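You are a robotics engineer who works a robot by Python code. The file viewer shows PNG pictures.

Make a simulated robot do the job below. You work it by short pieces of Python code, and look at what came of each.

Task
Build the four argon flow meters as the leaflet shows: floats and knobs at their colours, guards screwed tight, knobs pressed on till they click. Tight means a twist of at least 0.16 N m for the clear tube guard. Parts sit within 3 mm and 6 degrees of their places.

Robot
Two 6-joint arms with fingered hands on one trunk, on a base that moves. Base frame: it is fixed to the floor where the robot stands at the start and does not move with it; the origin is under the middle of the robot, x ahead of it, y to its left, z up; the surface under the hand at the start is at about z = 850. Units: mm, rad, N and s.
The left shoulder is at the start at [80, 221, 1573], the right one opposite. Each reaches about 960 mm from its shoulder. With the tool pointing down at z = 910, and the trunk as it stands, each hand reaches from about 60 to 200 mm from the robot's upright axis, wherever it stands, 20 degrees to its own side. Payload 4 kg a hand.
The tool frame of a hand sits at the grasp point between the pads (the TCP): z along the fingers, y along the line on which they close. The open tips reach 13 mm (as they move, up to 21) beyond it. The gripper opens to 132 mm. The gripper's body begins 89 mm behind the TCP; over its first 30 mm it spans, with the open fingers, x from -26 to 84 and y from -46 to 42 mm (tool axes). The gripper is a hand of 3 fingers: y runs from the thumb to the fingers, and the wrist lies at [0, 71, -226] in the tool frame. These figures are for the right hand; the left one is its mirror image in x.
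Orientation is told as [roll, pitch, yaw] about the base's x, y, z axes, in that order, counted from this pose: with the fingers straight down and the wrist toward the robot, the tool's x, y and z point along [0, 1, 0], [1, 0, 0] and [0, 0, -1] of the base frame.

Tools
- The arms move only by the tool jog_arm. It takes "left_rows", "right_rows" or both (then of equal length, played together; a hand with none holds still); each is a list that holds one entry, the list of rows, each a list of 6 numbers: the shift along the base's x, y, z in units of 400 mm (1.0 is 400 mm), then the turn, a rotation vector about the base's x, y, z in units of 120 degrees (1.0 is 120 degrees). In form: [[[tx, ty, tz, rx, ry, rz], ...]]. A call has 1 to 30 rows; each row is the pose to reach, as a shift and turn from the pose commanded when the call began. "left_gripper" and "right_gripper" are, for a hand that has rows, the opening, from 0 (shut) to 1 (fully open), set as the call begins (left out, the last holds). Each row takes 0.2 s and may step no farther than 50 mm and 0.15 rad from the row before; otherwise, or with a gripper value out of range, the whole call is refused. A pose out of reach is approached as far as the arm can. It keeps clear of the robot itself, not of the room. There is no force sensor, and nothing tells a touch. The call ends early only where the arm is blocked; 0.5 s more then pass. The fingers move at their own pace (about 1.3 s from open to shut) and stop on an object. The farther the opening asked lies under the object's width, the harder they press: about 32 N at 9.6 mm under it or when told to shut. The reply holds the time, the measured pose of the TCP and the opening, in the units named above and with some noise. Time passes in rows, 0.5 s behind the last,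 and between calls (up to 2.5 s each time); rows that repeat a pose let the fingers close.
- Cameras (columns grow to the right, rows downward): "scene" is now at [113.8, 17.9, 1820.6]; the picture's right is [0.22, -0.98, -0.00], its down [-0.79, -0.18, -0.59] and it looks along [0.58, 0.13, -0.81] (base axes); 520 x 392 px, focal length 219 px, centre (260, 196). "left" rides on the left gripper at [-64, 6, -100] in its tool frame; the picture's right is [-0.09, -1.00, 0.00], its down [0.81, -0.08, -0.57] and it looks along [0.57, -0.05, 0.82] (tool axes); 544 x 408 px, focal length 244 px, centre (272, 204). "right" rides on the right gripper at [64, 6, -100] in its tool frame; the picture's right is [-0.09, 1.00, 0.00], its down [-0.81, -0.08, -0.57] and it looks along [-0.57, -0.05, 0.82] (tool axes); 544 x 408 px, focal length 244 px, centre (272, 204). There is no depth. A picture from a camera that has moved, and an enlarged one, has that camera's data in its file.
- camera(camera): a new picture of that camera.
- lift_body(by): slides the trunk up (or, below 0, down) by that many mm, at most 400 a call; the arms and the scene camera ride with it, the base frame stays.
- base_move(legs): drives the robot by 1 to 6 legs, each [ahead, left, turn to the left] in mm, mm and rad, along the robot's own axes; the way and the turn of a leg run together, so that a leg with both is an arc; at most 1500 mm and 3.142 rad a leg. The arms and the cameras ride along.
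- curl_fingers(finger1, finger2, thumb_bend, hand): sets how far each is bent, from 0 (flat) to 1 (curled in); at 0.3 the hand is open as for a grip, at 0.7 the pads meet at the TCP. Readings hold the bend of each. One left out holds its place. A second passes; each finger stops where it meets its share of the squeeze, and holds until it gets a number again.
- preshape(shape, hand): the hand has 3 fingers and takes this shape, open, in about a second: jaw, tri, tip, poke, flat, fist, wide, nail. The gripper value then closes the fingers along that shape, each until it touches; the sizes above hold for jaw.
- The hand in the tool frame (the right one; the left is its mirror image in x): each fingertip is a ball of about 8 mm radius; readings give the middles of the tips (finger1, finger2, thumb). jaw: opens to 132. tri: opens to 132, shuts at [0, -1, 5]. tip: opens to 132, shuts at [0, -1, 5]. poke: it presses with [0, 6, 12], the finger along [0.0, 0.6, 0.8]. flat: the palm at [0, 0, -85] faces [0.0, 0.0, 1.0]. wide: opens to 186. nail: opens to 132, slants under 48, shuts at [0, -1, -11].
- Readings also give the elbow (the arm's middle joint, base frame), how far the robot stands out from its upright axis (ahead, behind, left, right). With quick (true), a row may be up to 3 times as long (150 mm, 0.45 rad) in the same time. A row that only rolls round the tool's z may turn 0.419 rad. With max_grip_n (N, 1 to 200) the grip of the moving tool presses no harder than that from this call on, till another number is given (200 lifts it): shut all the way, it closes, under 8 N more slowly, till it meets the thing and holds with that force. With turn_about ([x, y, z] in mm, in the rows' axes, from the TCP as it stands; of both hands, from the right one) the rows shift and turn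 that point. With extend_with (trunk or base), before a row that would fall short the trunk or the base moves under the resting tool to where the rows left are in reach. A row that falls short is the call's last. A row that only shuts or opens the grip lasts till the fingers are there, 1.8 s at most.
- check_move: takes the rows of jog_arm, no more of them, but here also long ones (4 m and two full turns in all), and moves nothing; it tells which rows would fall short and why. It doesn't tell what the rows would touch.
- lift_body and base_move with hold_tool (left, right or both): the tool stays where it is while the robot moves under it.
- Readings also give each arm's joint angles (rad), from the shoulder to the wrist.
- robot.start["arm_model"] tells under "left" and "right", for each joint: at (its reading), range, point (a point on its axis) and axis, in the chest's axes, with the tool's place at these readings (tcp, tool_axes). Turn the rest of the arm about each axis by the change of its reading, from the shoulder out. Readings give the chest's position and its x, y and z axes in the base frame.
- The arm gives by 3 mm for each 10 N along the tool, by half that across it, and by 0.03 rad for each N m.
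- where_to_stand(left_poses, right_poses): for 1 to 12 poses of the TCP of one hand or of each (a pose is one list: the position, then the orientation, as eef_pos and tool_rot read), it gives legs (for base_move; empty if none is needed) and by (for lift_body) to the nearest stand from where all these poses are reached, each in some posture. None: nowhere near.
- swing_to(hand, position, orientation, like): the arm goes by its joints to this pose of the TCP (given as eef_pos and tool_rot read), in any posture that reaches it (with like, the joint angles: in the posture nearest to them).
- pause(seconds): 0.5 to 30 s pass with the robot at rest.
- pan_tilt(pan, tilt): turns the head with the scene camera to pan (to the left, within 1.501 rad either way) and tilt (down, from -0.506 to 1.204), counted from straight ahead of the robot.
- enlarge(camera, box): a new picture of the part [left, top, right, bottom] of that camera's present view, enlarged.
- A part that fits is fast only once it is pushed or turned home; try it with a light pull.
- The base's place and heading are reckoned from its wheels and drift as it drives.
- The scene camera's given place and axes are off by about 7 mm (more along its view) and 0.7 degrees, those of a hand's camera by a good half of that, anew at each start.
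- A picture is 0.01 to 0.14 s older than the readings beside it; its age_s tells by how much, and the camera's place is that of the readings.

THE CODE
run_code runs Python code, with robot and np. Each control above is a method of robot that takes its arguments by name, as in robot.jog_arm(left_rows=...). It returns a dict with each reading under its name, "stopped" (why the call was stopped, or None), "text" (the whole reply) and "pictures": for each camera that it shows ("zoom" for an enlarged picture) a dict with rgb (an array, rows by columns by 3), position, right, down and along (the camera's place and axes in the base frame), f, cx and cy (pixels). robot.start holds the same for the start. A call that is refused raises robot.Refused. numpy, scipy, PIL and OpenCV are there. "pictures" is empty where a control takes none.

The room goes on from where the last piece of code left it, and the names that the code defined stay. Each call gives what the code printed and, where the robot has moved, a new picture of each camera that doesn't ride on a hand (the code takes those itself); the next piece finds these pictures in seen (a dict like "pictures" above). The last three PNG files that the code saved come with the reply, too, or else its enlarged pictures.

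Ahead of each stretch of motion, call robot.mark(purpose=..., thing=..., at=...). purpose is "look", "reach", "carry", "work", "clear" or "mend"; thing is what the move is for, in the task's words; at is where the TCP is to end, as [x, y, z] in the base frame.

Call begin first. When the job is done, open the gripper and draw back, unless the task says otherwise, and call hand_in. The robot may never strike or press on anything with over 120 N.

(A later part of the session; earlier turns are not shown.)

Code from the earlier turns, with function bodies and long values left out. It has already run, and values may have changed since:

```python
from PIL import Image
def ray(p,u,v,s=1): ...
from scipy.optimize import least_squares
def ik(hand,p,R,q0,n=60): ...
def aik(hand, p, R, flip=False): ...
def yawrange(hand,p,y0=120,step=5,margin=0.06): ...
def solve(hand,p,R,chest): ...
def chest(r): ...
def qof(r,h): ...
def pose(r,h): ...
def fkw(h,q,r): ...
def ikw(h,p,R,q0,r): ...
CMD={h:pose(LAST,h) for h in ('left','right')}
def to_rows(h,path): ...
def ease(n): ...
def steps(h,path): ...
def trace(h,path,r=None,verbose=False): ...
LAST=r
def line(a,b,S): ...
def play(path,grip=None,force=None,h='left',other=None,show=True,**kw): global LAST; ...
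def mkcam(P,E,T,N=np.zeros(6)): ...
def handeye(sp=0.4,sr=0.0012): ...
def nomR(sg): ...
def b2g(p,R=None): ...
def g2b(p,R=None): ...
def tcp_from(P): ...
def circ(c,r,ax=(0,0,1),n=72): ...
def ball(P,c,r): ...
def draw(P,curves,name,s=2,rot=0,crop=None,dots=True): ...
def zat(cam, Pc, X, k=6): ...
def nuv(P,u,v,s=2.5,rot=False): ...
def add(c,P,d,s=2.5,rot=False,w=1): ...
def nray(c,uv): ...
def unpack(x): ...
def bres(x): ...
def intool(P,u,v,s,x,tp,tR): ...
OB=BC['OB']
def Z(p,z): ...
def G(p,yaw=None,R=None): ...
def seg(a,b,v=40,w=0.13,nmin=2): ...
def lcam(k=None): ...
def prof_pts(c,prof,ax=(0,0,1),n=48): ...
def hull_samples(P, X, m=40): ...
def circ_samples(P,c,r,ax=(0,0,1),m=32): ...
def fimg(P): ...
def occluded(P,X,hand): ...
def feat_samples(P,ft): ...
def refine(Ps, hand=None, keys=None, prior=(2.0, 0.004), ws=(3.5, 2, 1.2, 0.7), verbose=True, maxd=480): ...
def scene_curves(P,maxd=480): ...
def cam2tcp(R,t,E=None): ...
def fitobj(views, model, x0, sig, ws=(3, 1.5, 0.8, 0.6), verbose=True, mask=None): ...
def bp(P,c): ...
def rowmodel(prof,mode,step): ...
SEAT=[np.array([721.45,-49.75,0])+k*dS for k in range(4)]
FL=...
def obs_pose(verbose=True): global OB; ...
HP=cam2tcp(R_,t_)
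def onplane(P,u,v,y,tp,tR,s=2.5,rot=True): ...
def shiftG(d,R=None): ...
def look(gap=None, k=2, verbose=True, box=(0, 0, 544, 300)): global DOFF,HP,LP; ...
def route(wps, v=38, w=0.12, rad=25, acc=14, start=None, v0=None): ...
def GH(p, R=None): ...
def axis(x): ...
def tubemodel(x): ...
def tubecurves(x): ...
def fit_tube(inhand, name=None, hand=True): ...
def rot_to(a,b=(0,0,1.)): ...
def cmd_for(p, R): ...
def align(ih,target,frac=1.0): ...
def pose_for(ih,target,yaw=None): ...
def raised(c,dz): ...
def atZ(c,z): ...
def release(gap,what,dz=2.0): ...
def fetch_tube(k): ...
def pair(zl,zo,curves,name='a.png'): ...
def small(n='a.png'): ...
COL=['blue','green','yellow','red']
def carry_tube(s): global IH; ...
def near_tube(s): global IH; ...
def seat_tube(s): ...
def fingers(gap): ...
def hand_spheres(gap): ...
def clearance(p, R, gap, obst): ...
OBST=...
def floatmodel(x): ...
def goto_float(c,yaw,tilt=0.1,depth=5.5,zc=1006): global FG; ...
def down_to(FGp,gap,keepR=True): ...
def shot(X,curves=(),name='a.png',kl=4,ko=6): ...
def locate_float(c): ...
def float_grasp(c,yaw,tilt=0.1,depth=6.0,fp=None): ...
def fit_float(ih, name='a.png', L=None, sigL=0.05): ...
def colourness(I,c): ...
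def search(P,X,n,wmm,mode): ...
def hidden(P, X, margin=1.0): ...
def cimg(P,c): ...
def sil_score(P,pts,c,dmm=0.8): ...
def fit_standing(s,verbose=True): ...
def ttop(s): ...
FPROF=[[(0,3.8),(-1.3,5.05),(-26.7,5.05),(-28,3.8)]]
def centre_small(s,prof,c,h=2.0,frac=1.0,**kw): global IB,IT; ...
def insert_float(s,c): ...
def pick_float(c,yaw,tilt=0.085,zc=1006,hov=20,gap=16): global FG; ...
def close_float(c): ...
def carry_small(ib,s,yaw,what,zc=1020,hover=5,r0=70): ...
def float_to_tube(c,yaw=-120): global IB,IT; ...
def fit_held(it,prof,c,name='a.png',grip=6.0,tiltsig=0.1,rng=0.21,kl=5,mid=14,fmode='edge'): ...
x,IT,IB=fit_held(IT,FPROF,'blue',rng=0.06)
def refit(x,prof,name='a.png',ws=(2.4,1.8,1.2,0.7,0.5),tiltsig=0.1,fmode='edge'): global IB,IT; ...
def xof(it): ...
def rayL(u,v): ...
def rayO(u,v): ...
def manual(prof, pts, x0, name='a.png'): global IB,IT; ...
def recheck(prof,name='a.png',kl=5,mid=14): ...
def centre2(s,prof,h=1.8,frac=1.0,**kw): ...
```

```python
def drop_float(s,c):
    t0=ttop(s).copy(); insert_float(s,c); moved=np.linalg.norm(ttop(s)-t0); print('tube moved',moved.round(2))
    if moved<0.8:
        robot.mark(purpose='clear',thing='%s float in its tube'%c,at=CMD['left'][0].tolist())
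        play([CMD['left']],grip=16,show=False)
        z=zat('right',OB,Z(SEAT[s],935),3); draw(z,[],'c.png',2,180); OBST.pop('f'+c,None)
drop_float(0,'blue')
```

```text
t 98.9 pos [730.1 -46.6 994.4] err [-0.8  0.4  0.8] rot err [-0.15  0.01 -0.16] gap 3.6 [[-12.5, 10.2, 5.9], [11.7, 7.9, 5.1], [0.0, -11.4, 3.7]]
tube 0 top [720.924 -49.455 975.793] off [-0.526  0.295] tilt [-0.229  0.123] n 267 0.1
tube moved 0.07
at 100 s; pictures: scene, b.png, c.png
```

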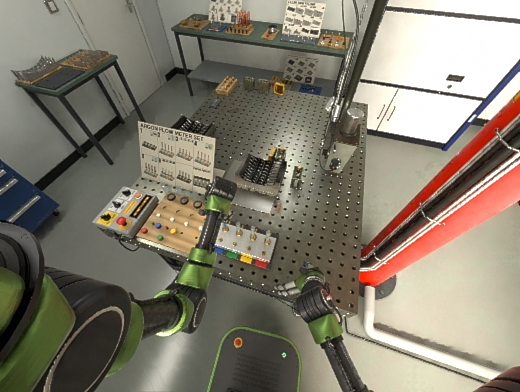

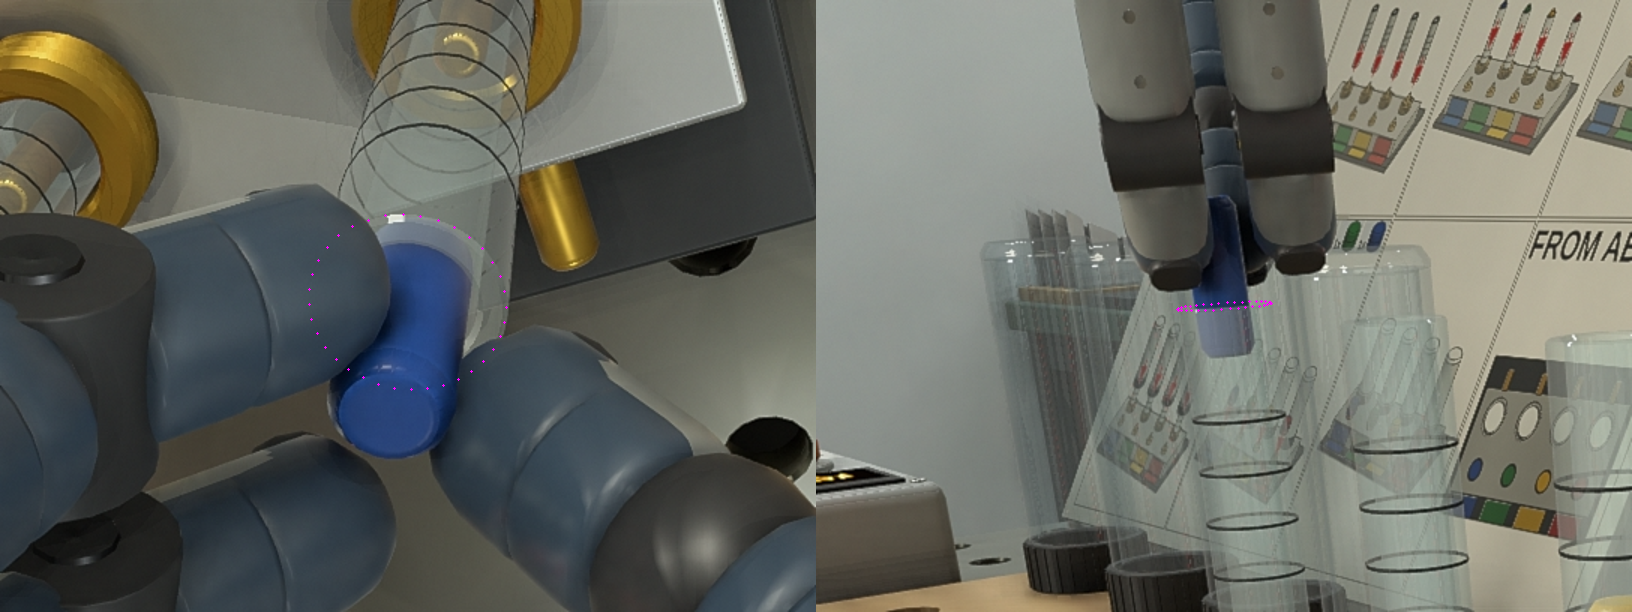

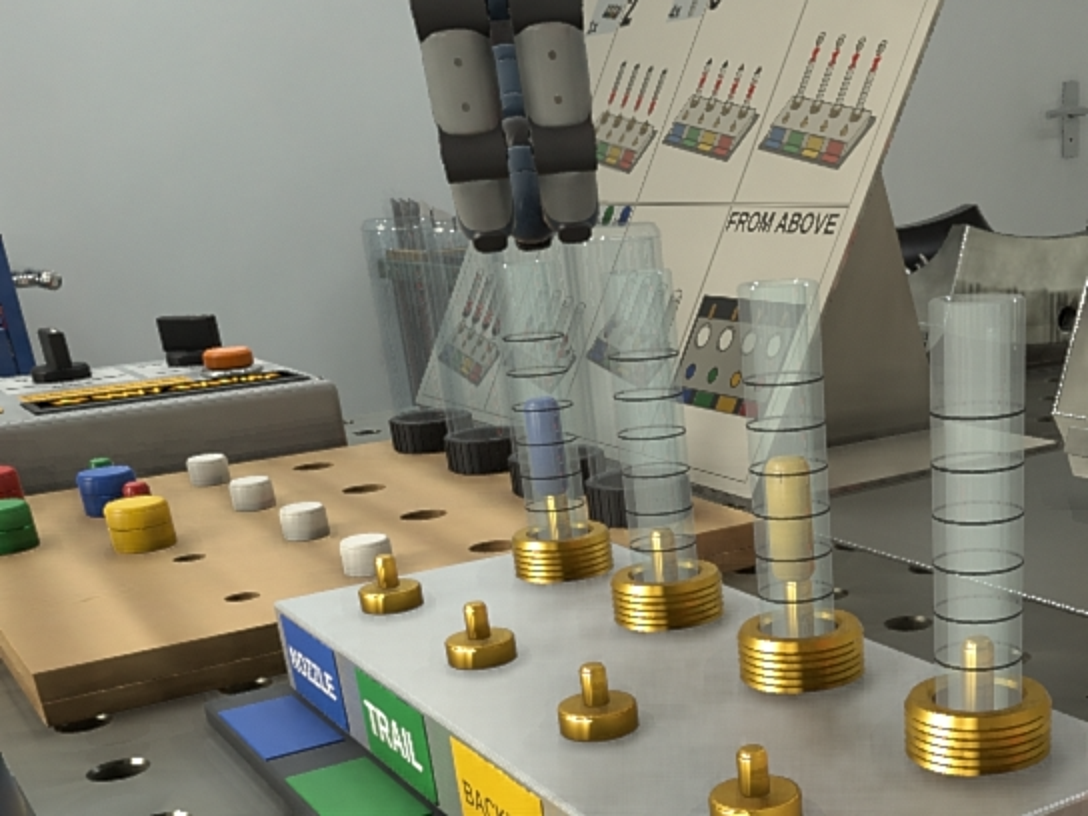

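```python
FPOS=np.array([-6.6,1.3,3.0]); DOFF=np.array([-2.6,-0.1,0.3])
p,R=float_grasp('red',-114,0.085); print(clearance(p,R,16,{k:v for k,v in OBST.items() if k!='fred'})[2])
et=pick_float('red',-114)
if abs(et[0])<0.9 and abs(et[1])<1.4 and abs(et[2])<1.5: close_float('red')
```

```text
{'kblue': np.float64(7.886890224782997), 'kgreen': np.float64(25.286716356729574), 'kyellow': np.float64(3.548314670149349), 'kred': np.float64(65.41036087333538), 'stop0': np.float64(105.92592771691585), 'stop1': np.float64(43.40648607559977), 'stop2': np.float64(21.125120165826388), 'stop3': np.float64(40.80080032642335), 'guard0': np.float64(160.1219909522243), 'guard1': np.float64(122.43782348069001), 'guard2': np.float64(99.7772705274634), 'guard3': np.float64(104.79721863606918), 'fgreen': np.float64(35.79566196752071), 'board': np.float64(2.5403785937276098)}
12 (np.float64(0.46), array([ 0.568,  0.255,  1.312, -0.374, -1.07 , -2.457]))
t 103.2 pos [684.3 219.  904.8] err [-2.2 -0.3 -0.9] rot err [ 0.04 -0.02  0.12] gap 14.3 [[-12.3, 16.4, 6.7], [11.5, 14.7, 4.7], [0.3, -17.3, 3.6]]
refine: n 254 feats 9 med 0.13 shift [-0.08  0.59 -0.28] rot [-0.04  0.17 -0.01]
hand [680.698 218.192 900.816] rpy [  -0.115   -4.895 -113.976] minus cmd [-3.062  0.461 -1.063]
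fit [673.64 219.63   0.07] sd [0.15 0.13 0.07] n 29 med 0.14
float off [-0.858  0.728]
hover error [ 0.396 -0.166 -1.363]
t 105.3 pos [684.6 219.6 887.6] err [-1.5  0.1  0.5] rot err [-0.12  0.05  0.18] gap 14.3 [[-12.3, 16.4, 6.7], [11.5, 14.7, 4.7], [0.3, -17.3, 3.6]]
refine: n 233 feats 8 med 0.1 shift [ 0.52  0.   -0.16] rot [ 0.04  0.13 -0.05]
hand [680.757 217.862 882.986] rpy [  -0.143   -4.886 -113.984] minus cmd [-2.606 -0.035 -0.256]
grasp error [ 0.456 -0.496  0.807] tool [ 0.616  0.336 -0.783]
t 106.3 pos [684.5 219.5 887.6] err [-1.6  0.   0.5] rot err [-0.12  0.05  0.18] gap 4.1 [[-11.0, 9.7, 6.1], [12.3, 5.2, 4.3], [0.3, -9.8, 2.7]]
at 106 s; pictures: scene, a.png, b.png
```

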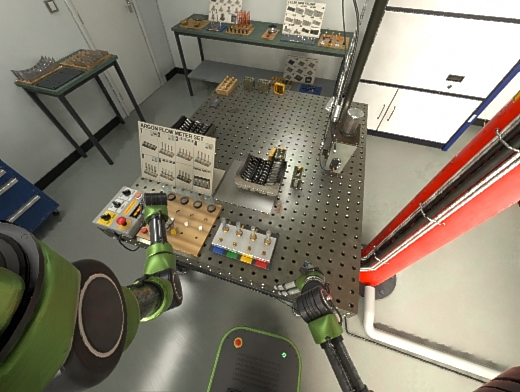

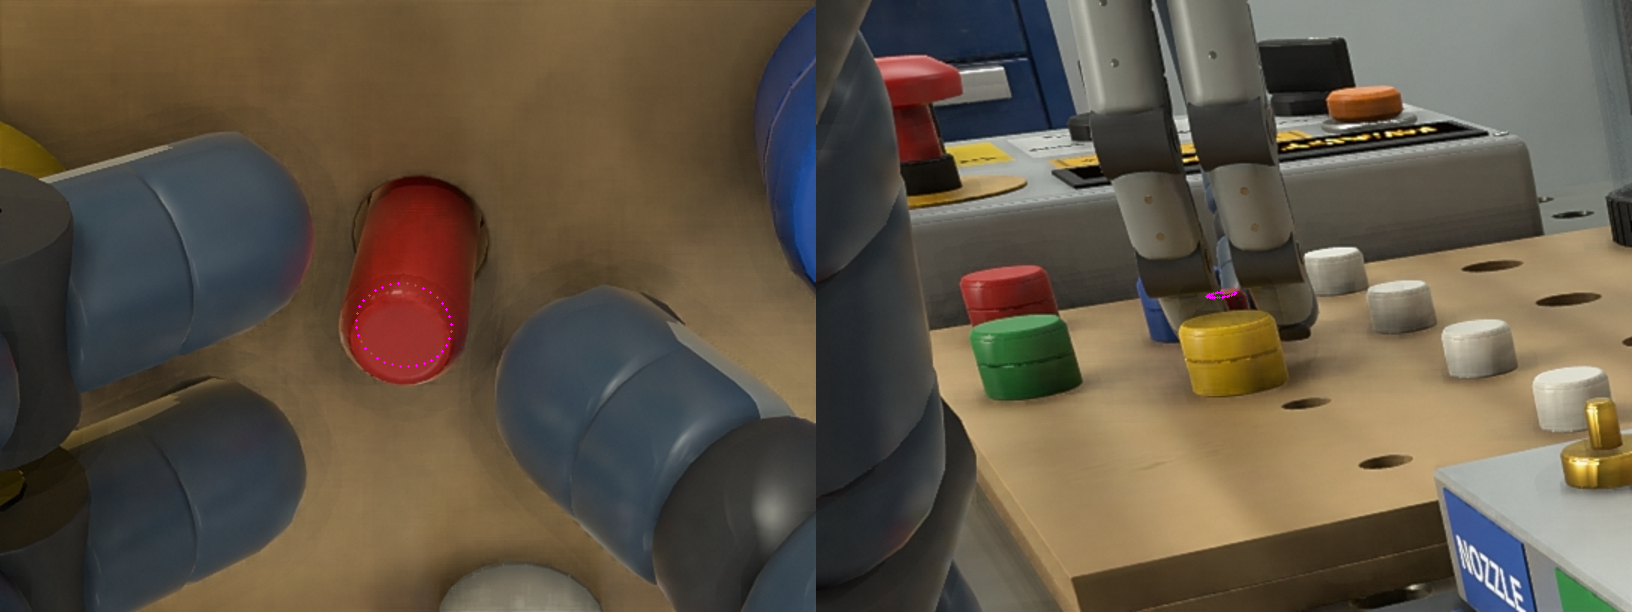

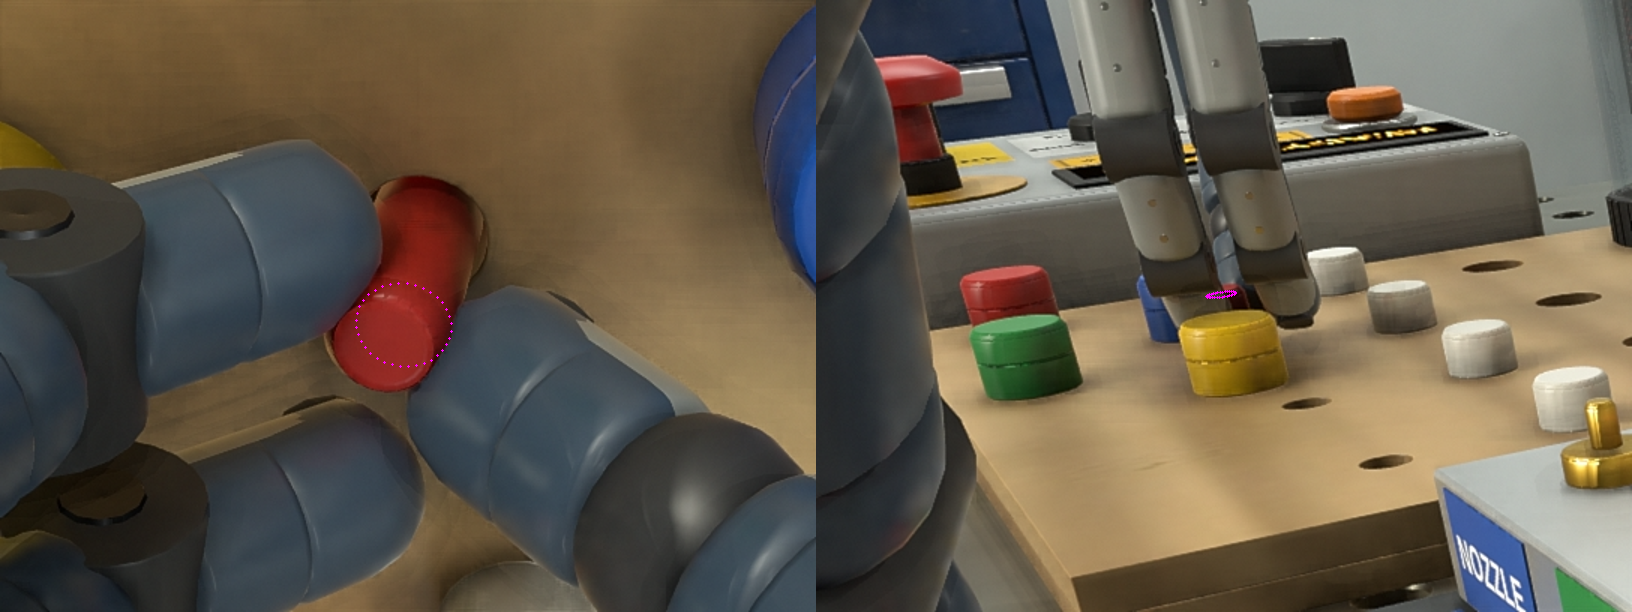

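```python
def float_to_tube(c,yaw=-120,it=None):
    global IT,IB
    s=COL.index(c); it=it or (np.array([-6.4,2.8,-3.4]),np.array([0.0,0.085,-0.996])); ib=(it[0]-28*it[1],it[1])
    carry_small(ib,s,yaw,'%s float to the %s tube'%(c,c))
    top=fit_standing(s); x,IT,IB=fit_held(it,FPROF,c); off=x[:3]-axis(x)*28-top; print('off',off); return off
DOFF=np.array([-1.2,-0.6,0.0])
off=float_to_tube('red',-122)
```

```text
19 (np.float64(0.22), array([-0.456,  0.255,  1.613, -0.621, -1.76 , -1.825])) (np.float64(37.61724714862952), 0.014827427445001014)
lowest near tubes 980.9
t 111.7 pos [ 712.1 -244.7 1008.6] err [-3.   1.2 -0.5] rot err [0.16 0.24 0.19] gap 1.3 [[-12.0, 10.3, 5.5], [11.4, 6.3, 5.0], [-0.5, -11.6, 3.6]]
refine: n 985 feats 39 med 0.15 shift [-0.52  0.85 -0.26] rot [0.12 0.18 0.06]
hand [ 707.917 -246.929 1004.308] rpy [  -0.331   -4.884 -121.82 ] minus cmd [-2.736  0.592 -0.956]
tube 3 top [ 702.806 -247.089  975.897] off [ 0.106 -0.239] tilt [-0.323 -0.184] n 295 0.12
fit [ 701.64 -245.05 1007.37   -0.02    0.01] sd [0.19 0.15 0.15 0.01 0.01] n 48 med 0.09
bottom [ 702.116 -245.256  979.37 ] tilt deg [-0.97   0.428] top in hand [-6.341  1.963 -2.864] [-0.024  0.088 -0.996]
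off [-0.689  1.833  3.473]
at 112 s; pictures: scene, a.png
```

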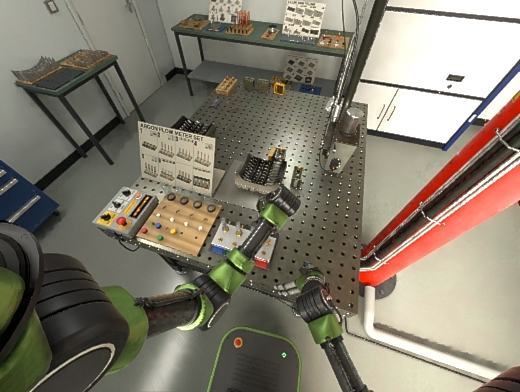

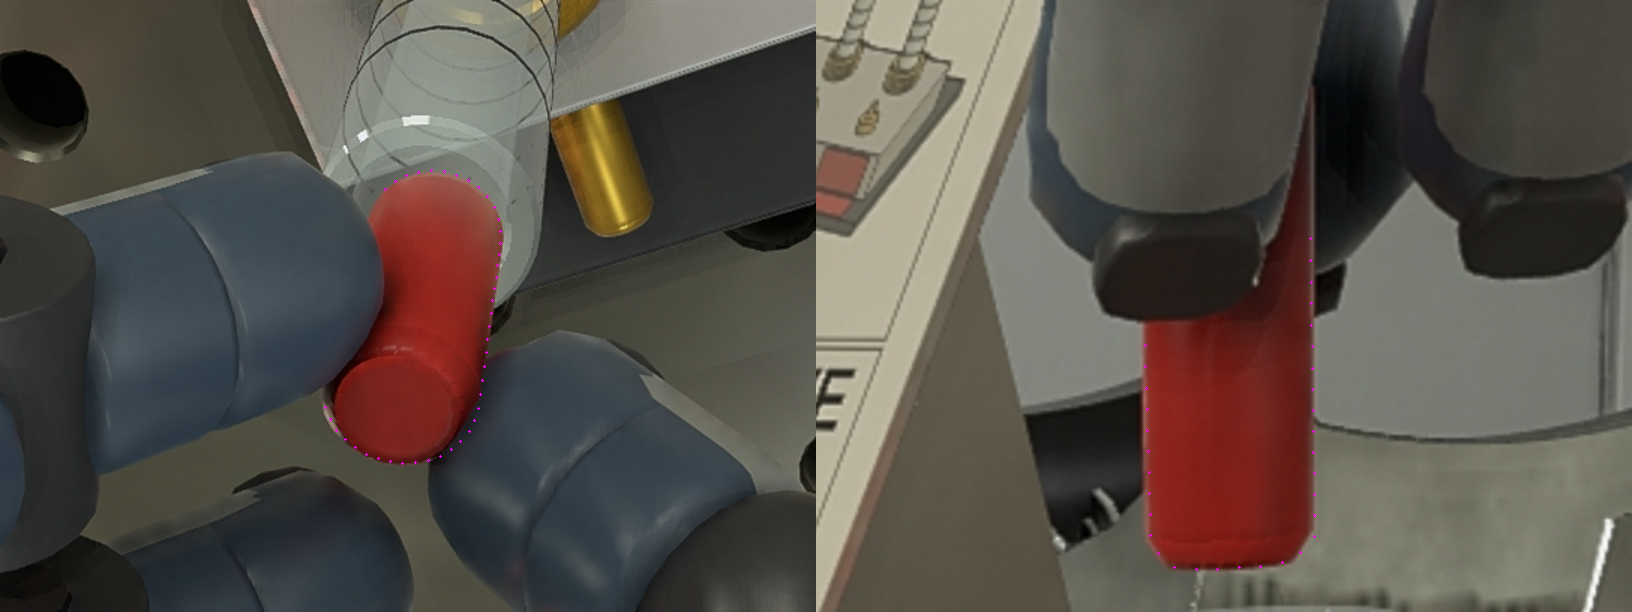

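```python
off=centre2(3,FPROF,frac=0)
if np.hypot(*off[:2])<1.4: drop_float(3,'red')
```

```text
t 112.5 pos [ 714.2 -247.1 1008.4] err [-1.6  0.6  1. ] rot err [0.16 0.24 0.19] gap 2.4 [[-12.0, 10.3, 5.5], [12.0, 7.9, 5.2], [0.1, -11.2, 6.0]]
refine: n 980 feats 39 med 0.15 shift [-0.03  0.22  0.69] rot [0.1  0.14 0.09]
hand [ 709.045 -249.055 1003.893] rpy [  -0.319   -4.869 -121.81 ] minus cmd [-2.297  0.299  0.302]
tube 3 top [ 702.765 -247.105  975.904] off [ 0.065 -0.255] tilt [-0.347 -0.152] n 300 0.1
off [ 0.486 -0.275  3.049]
t 113.7 pos [ 714.  -247.3  996. ] err [-1.3  0.1  0.6] rot err [0.16 0.24 0.19] gap 2.4 [[-12.0, 10.3, 5.5], [12.0, 7.9, 5.2], [0.1, -11.2, 6.0]]
tube 3 top [ 702.803 -247.122  975.907] off [ 0.103 -0.272] tilt [-0.307 -0.132] n 294 0.1
tube moved 0.04
at 115 s; pictures: scene, a.png, b.png, c.png
```

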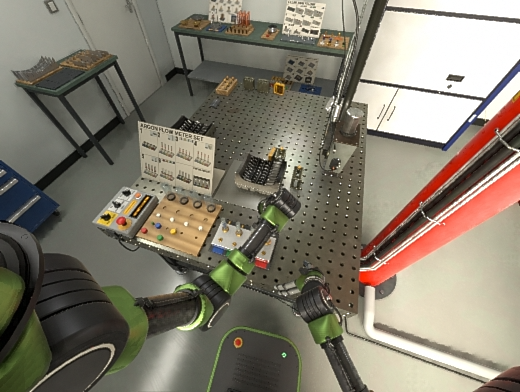

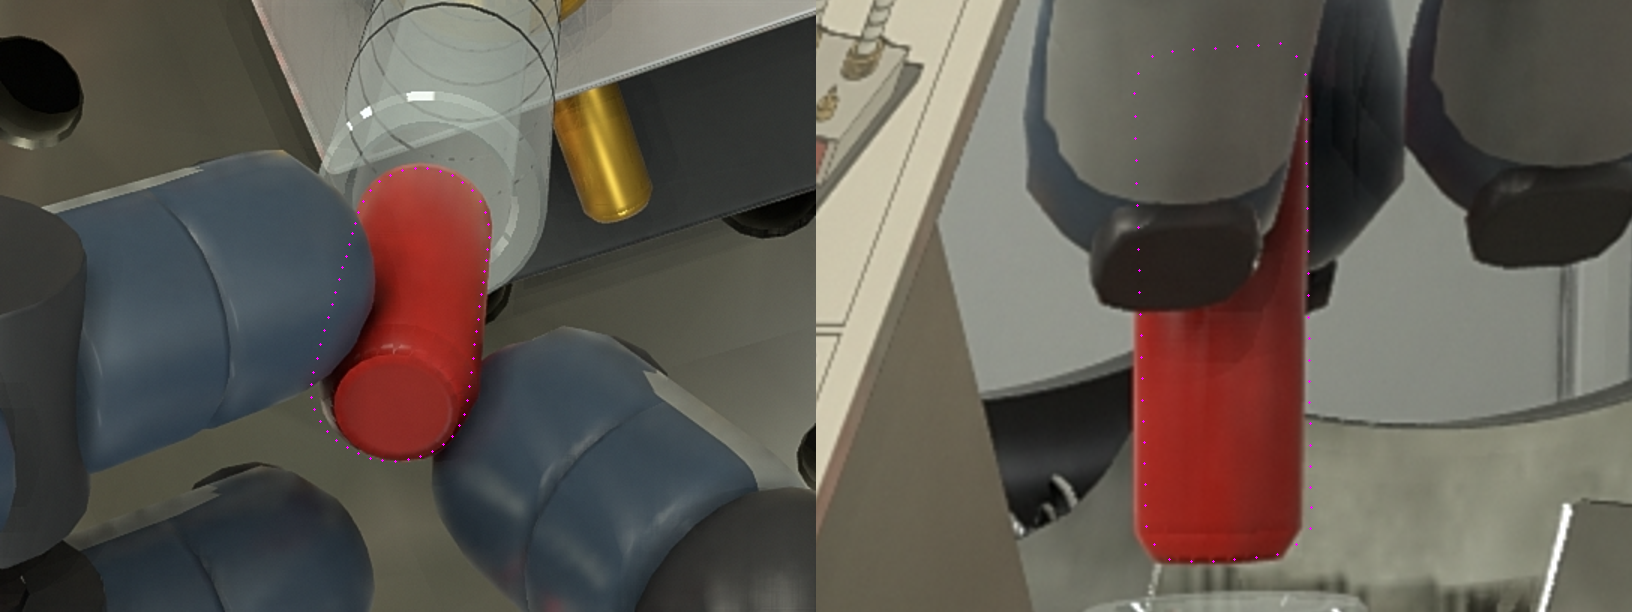

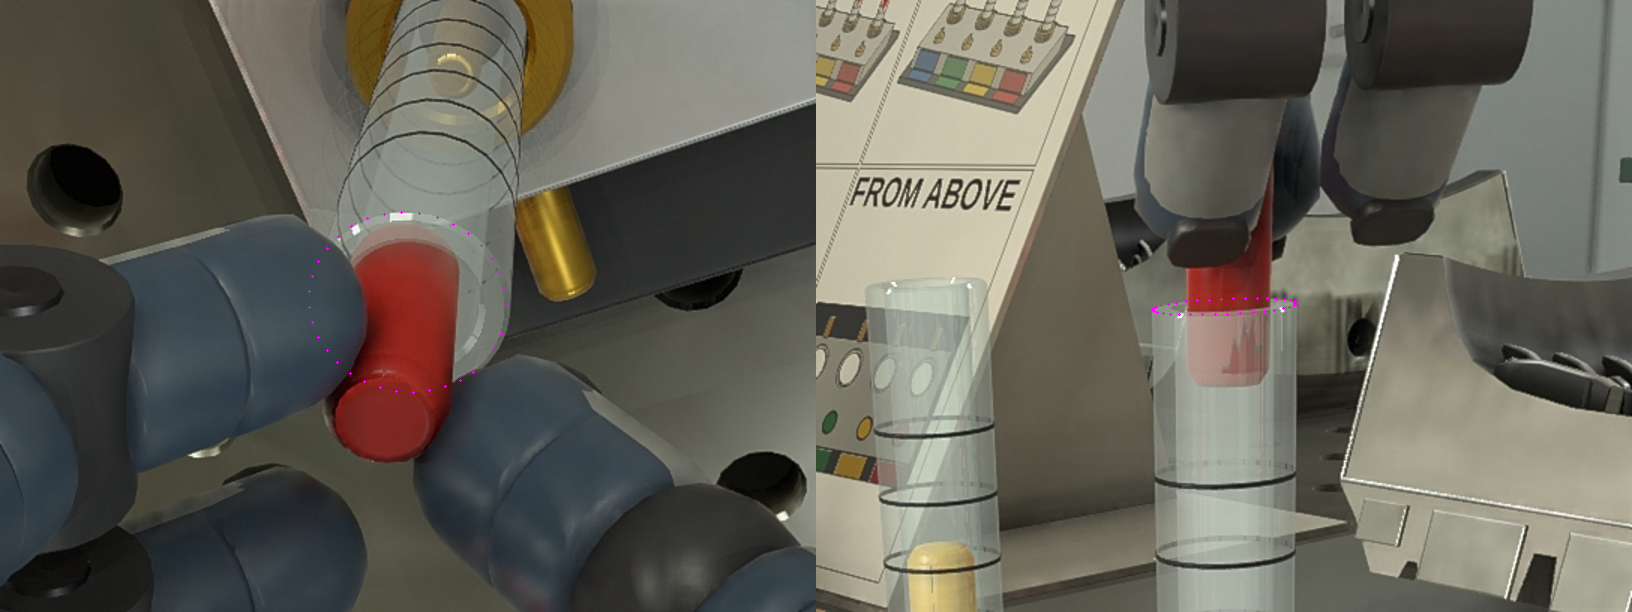

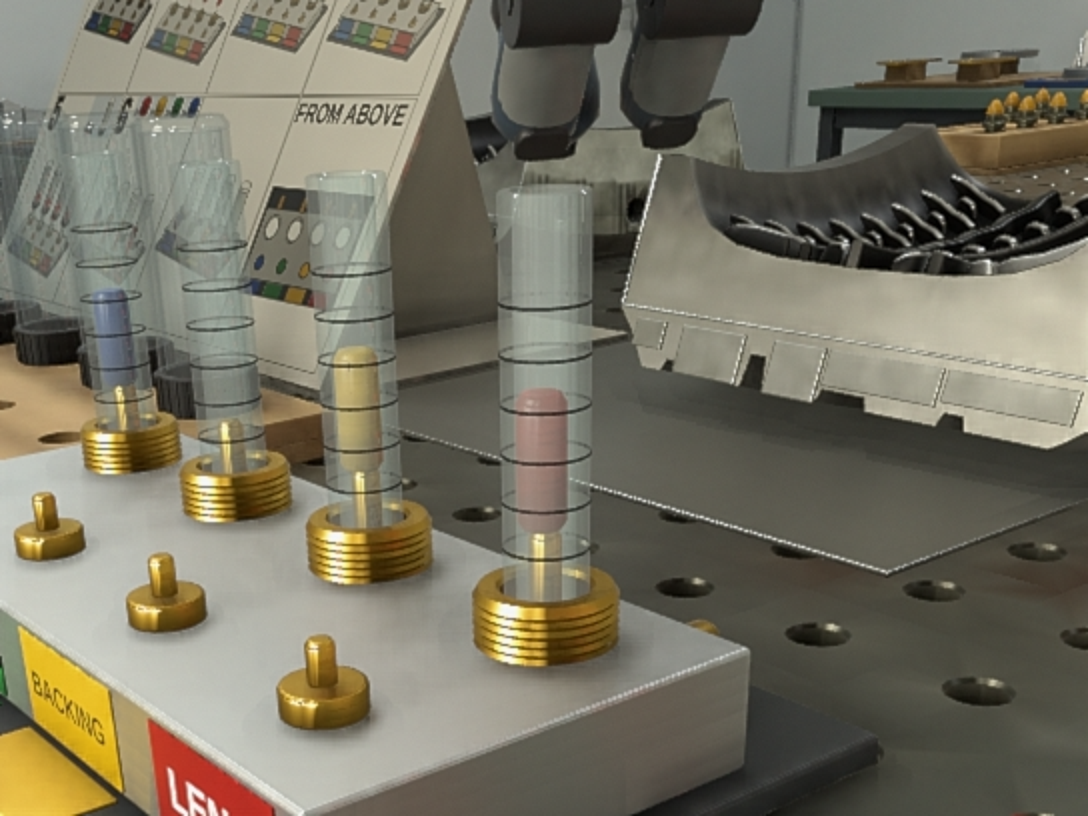

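```python
FL['green']=np.array([680.7,293.2,0]); 
for yaw in (-45,-40,-35,-30,-25):
    p,R=float_grasp('green',yaw,0.085); o=clearance(p,R,16,{k:v for k,v in OBST.items() if k!='fgreen'})[2]
    out=[]
    for dz in (0,20,50):
        q,ok=ikw('left',*g2b(p+[0,0,dz],R),[0.6,0.6,0.9,-0.5,-1.4,-1.2],LAST); out.append((q.round(2).tolist(),ok))
    print(yaw,{k:round(float(v),1) for k,v in o.items() if v<12},out)
```

```text
-45 {'kblue': 1.3, 'kred': 10.3, 'stop3': 7.1, 'board': 2.5} [([0.65, 0.66, 0.61, -0.62, -1.4, -1.28], True), ([0.65, 0.61, 0.74, -0.61, -1.48, -1.34], True), ([0.65, 0.58, 0.9, -0.61, -1.57, -1.4], True)]
-40 {'kblue': 2.8, 'kred': 8.4, 'stop3': 7.4, 'board': 2.5} [([0.65, 0.69, 0.55, -0.6, -1.43, -1.2], True), ([0.65, 0.64, 0.71, -0.6, -1.51, -1.26], True), ([0.65, 0.6, 0.87, -0.6, -1.61, -1.33], True)]
-35 {'kblue': 4.0, 'kred': 6.7, 'stop3': 8.1, 'board': 2.5} [([0.66, 0.72, 0.49, -0.59, -1.45, -1.12], True), ([0.66, 0.66, 0.67, -0.58, -1.54, -1.18], True), ([0.66, 0.61, 0.84, -0.58, -1.65, -1.25], True)]
-30 {'kblue': 5.3, 'kred': 5.2, 'stop3': 9.1, 'board': 2.5} [([0.66, 0.75, 0.42, -0.57, -1.46, -1.03], True), ([0.66, 0.68, 0.63, -0.56, -1.57, -1.1], True), ([0.66, 0.63, 0.81, -0.57, -1.68, -1.17], True)]
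-25 {'kblue': 6.7, 'kred': 4.0, 'stop3': 10.3, 'board': 2.5} [([0.66, 0.81, 0.32, -0.54, -1.46, -0.94], True), ([0.66, 0.7, 0.58, -0.54, -1.6, -1.02], True), ([0.66, 0.65, 0.78, -0.54, -1.71, -1.1], True)]
at 115 s; pictures: none, as the robot has not moved
```

```python
DOFF=np.array([-2.8,0.3,0.0]); c='green'; yaw=-35
FG=float_grasp(c,yaw,0.085); g=GH(*FG); h=raised(g,22)
def Rt(yaw,tilt=0.085): return g2b([0,0,0],pose_for((np.zeros(3),np.array([0,tilt,-1.])/np.hypot(1,tilt)),[0,0,0],np.radians(yaw))[1])[1]
path=route([atZ(CMD['left'],1008),(np.array([705,10,1011.]),Rt(-100)),(Z(g[0],985),Rt(-45)),h],rad=[8,60,55]); print(len(path),trace('left',path),steps('left',path))
ck=robot.check_move(left_rows=[to_rows('left',path)])['text']; print(ck)
if ck.startswith('every'):
    robot.mark(purpose='reach',thing='green float',at=g[0].tolist())
    play(path); print(LAST['chest position'],LAST['left_joint angles']); look(); locate_float(c); FG=float_grasp(c,yaw,0.085); print('hover error',HP[0]-FG[0]-[0,0,22])
    draw(LP,scene_curves(LP),'a.png',1.2)
```

```text
20 (np.float64(0.24), array([ 0.653,  0.666,  0.66 , -0.581, -1.545, -1.179])) (np.float64(37.899910850898515), 0.1196839290028198)
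every row is in reach
left fingertips at the last pose, as now bent (base frame): [[694.0, 281.0, 905.0], [706.0, 302.0, 905.0], [673.0, 310.0, 903.0]]
t 120.4 pos [689.  300.8 909.7] err [0.5 0.  1.7] rot err [-0.02  0.28  0.12] gap 16.4 [[-12.3, 15.4, 4.5], [11.9, 16.4, 5.5], [-0.6, -16.9, 4.0]]
[193.5, -300.2, 1527.0] [0.656, 0.632, 0.0, 0.735, -0.583, -1.578, -1.203]
refine: n 180 feats 6 med 0.12 shift [0.53 0.62 0.98] rot [ 0.03  0.16 -0.1 ]
hand [684.034 299.61  904.808] rpy [ -0.147  -4.648 -35.093] minus cmd [-1.983  0.415  0.629]
fit [680.92 292.01   0.06] sd [0.14 0.13 0.07] n 33 med 0.19
float off [ 0.222 -1.189]
hover error [0.595 1.304 0.629]
at 120 s; pictures: scene, a.png
```

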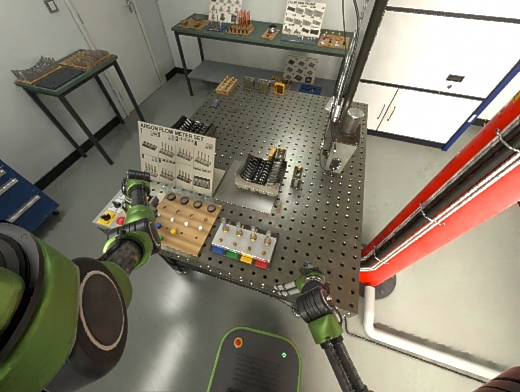

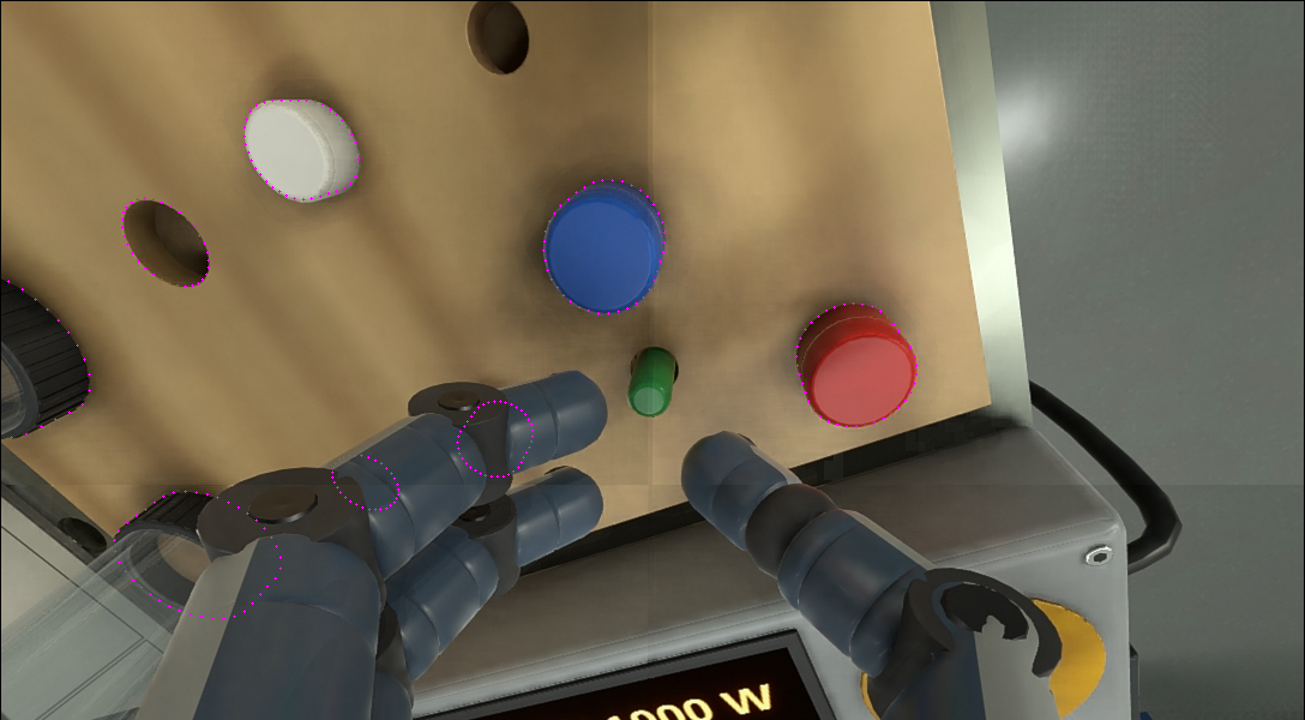

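```python
e=down_to(FG,None); et=HP[1].T@e; shot(Z(FL[c],882),[circ(Z(FL[c],885.3),3.8)],name='a.png')
if abs(et[0])<0.9 and abs(et[1])<1.4 and abs(et[2])<1.5: close_float('green')
```

```text
t 121.6 pos [686.7 299.7 886.3] err [-1.2  0.2  0.9] rot err [0.03 0.24 0.01] gap 16.4 [[-12.3, 15.4, 4.5], [11.9, 16.4, 5.5], [-0.6, -16.9, 4.0]]
refine: n 154 feats 5 med 0.13 shift [ 0.12  0.67 -0.26] rot [ 0.03  0.05 -0.13]
hand [682.699 298.488 881.665] rpy [ -0.099  -4.724 -35.112] minus cmd [-2.723  0.598  0.115]
grasp error [-0.74   0.183 -0.515] tool [-0.276 -0.75   0.455]
t 123.0 pos [686.6 299.7 886.2] err [-1.3  0.2  0.8] rot err [0.03 0.24 0.12] gap 6.0 [[-12.2, 10.2, 5.2], [12.4, 5.9, 2.3], [-0.5, -10.6, 3.3]]
at 123 s; pictures: scene, a.png, b.png
```

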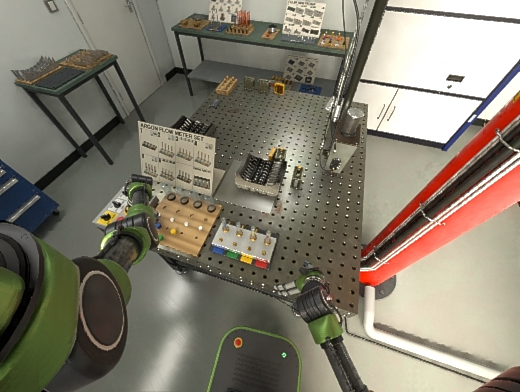

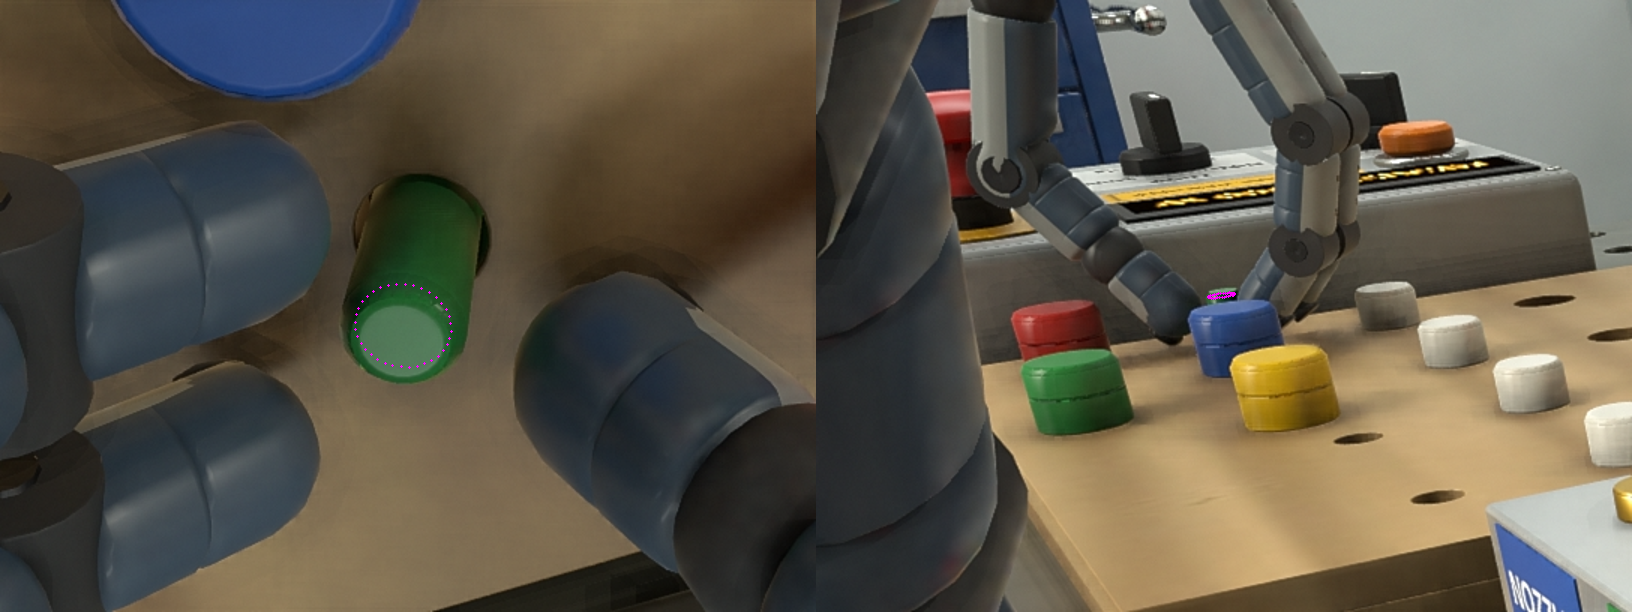

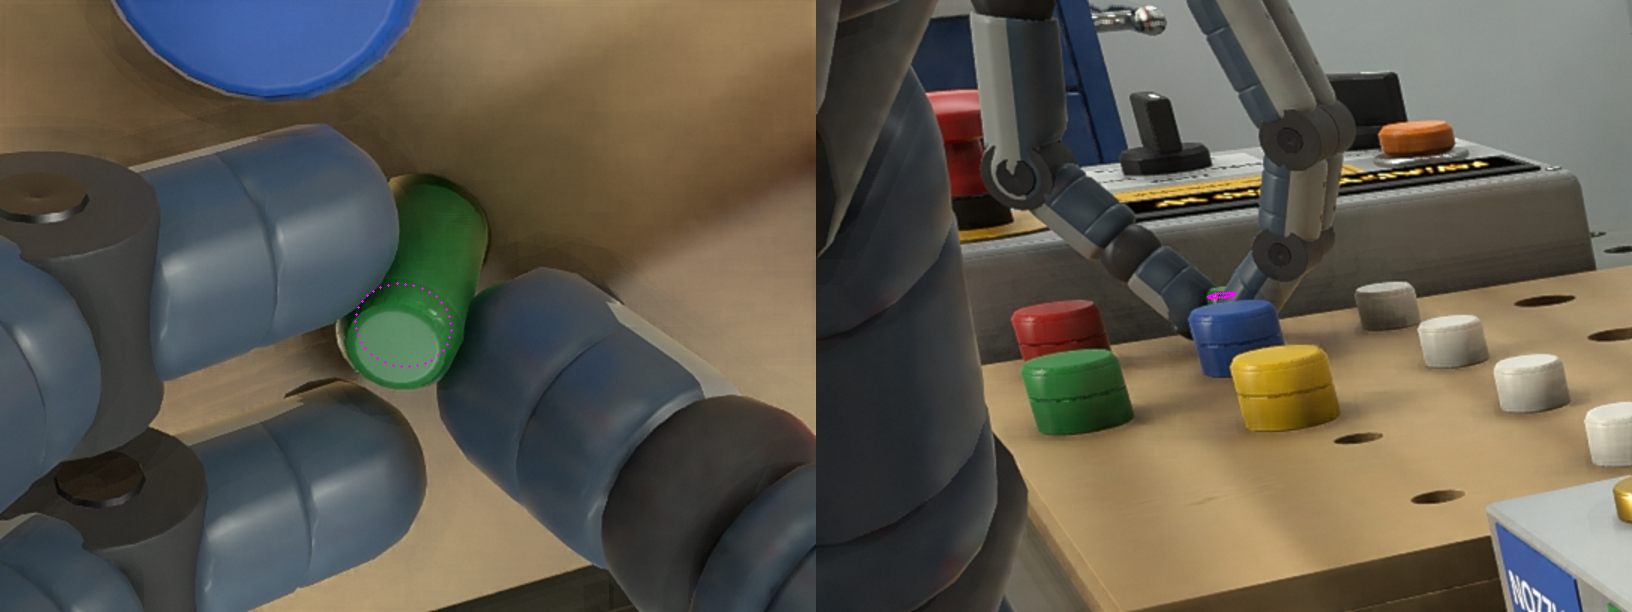

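```python
_play=play
def play(path,*a,**k):
    if k.get('h','left')=='left':
        m,q=trace('left',path); assert m>0.03,('joint margin',m,q)
    return _play(path,*a,**k)
DOFF=np.array([-1.8,-0.5,0.0])
off=float_to_tube('green',-120,it=(np.array([-5.6,2.6,-4.0]),np.array([0.0,0.085,-0.996])))
```

```text
19 (np.float64(0.28), array([-0.179,  0.179,  1.717, -0.575, -1.652, -2.033])) (np.float64(36.860906514829026), 0.12077181107212029)
lowest near tubes 980.9
t 128.3 pos [ 726.6 -112.5 1007.1] err [-0.3  1.6 -1.4] rot err [-0.01  0.07  0.21] gap 2.5 [[-12.2, 10.2, 5.2], [12.4, 8.1, 5.1], [-0.3, -10.3, 4.2]]
refine: n 767 feats 31 med 0.14 shift [ 0.96  0.42 -0.11] rot [0.03 0.11 0.09]
hand [ 721.735 -114.678 1004.084] rpy [  -0.186   -4.858 -119.856] minus cmd [-1.24   1.124 -0.598]
tube 1 top [ 714.936 -116.075  975.796] off [-0.264 -0.625] tilt [-0.262 -0.18 ] n 277 0.12
fit [ 717.05 -114.69 1007.73    0.09    0.07] sd [0.2  0.19 0.14 0.01 0.01] n 47 med 0.14
bottom [ 714.642 -116.609  979.904] tilt deg [4.958 3.956] top in hand [-4.069  2.641 -3.425] [ 0.037 -0.018 -0.999]
off [-0.294 -0.534  4.107]
at 128 s; pictures: scene, a.png
```

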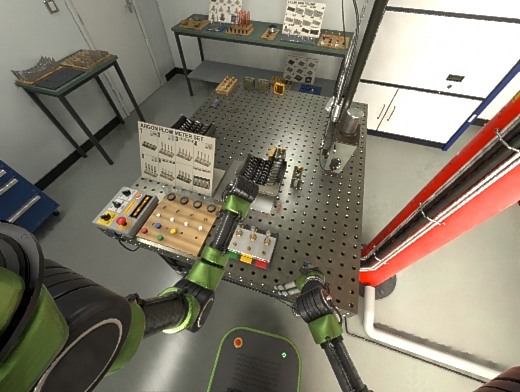

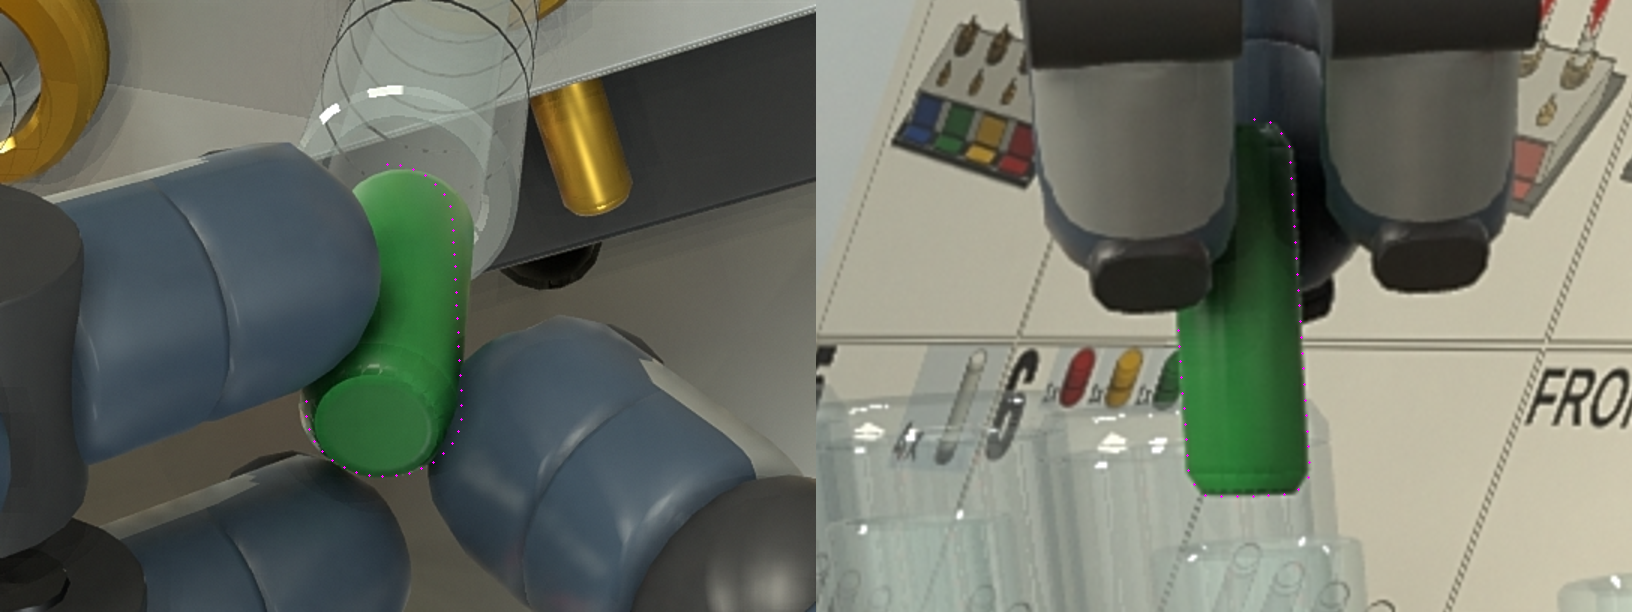

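```python
x=manual(FPROF,[('L',0,374,425),('L',-26.7,405,234),('O',-28,1248,490),('O',0,1234,124)],xof(IT),name='b.png'); print('off',HP[0]+HP[1]@IB[0]-ttop(1))
off=centre2(1,FPROF,frac=0.7)
```

```text
manual bottom [ 715.563 -115.35   979.904] tilt deg [ 3.029 -0.245] top in hand [-3.688  3.333 -3.498] [ 0.045  0.062 -0.997] res 0.28
off [0.627 0.725 4.107]
t 129.3 pos [ 724.  -114.9 1007. ] err [-1.4 -0.1  0.6] rot err [-0.12  0.24  0.01] gap 2.3 [[-12.2, 10.2, 5.2], [12.4, 8.1, 5.1], [-0.3, -10.3, 4.2]]
refine: n 736 feats 28 med 0.13 shift [0.77 1.08 0.68] rot [-0.02  0.17  0.06]
hand [ 719.722 -115.938 1002.503] rpy [   1.775   -4.17  -120.   ] minus cmd [-1.728  0.516 -0.082]
tube 1 top [ 714.907 -115.984  975.794] off [-0.293 -0.534] tilt [-0.264 -0.034] n 288 0.11
off [-0.494 -0.788  2.329]
at 129 s; pictures: scene, b.png, a.png
```

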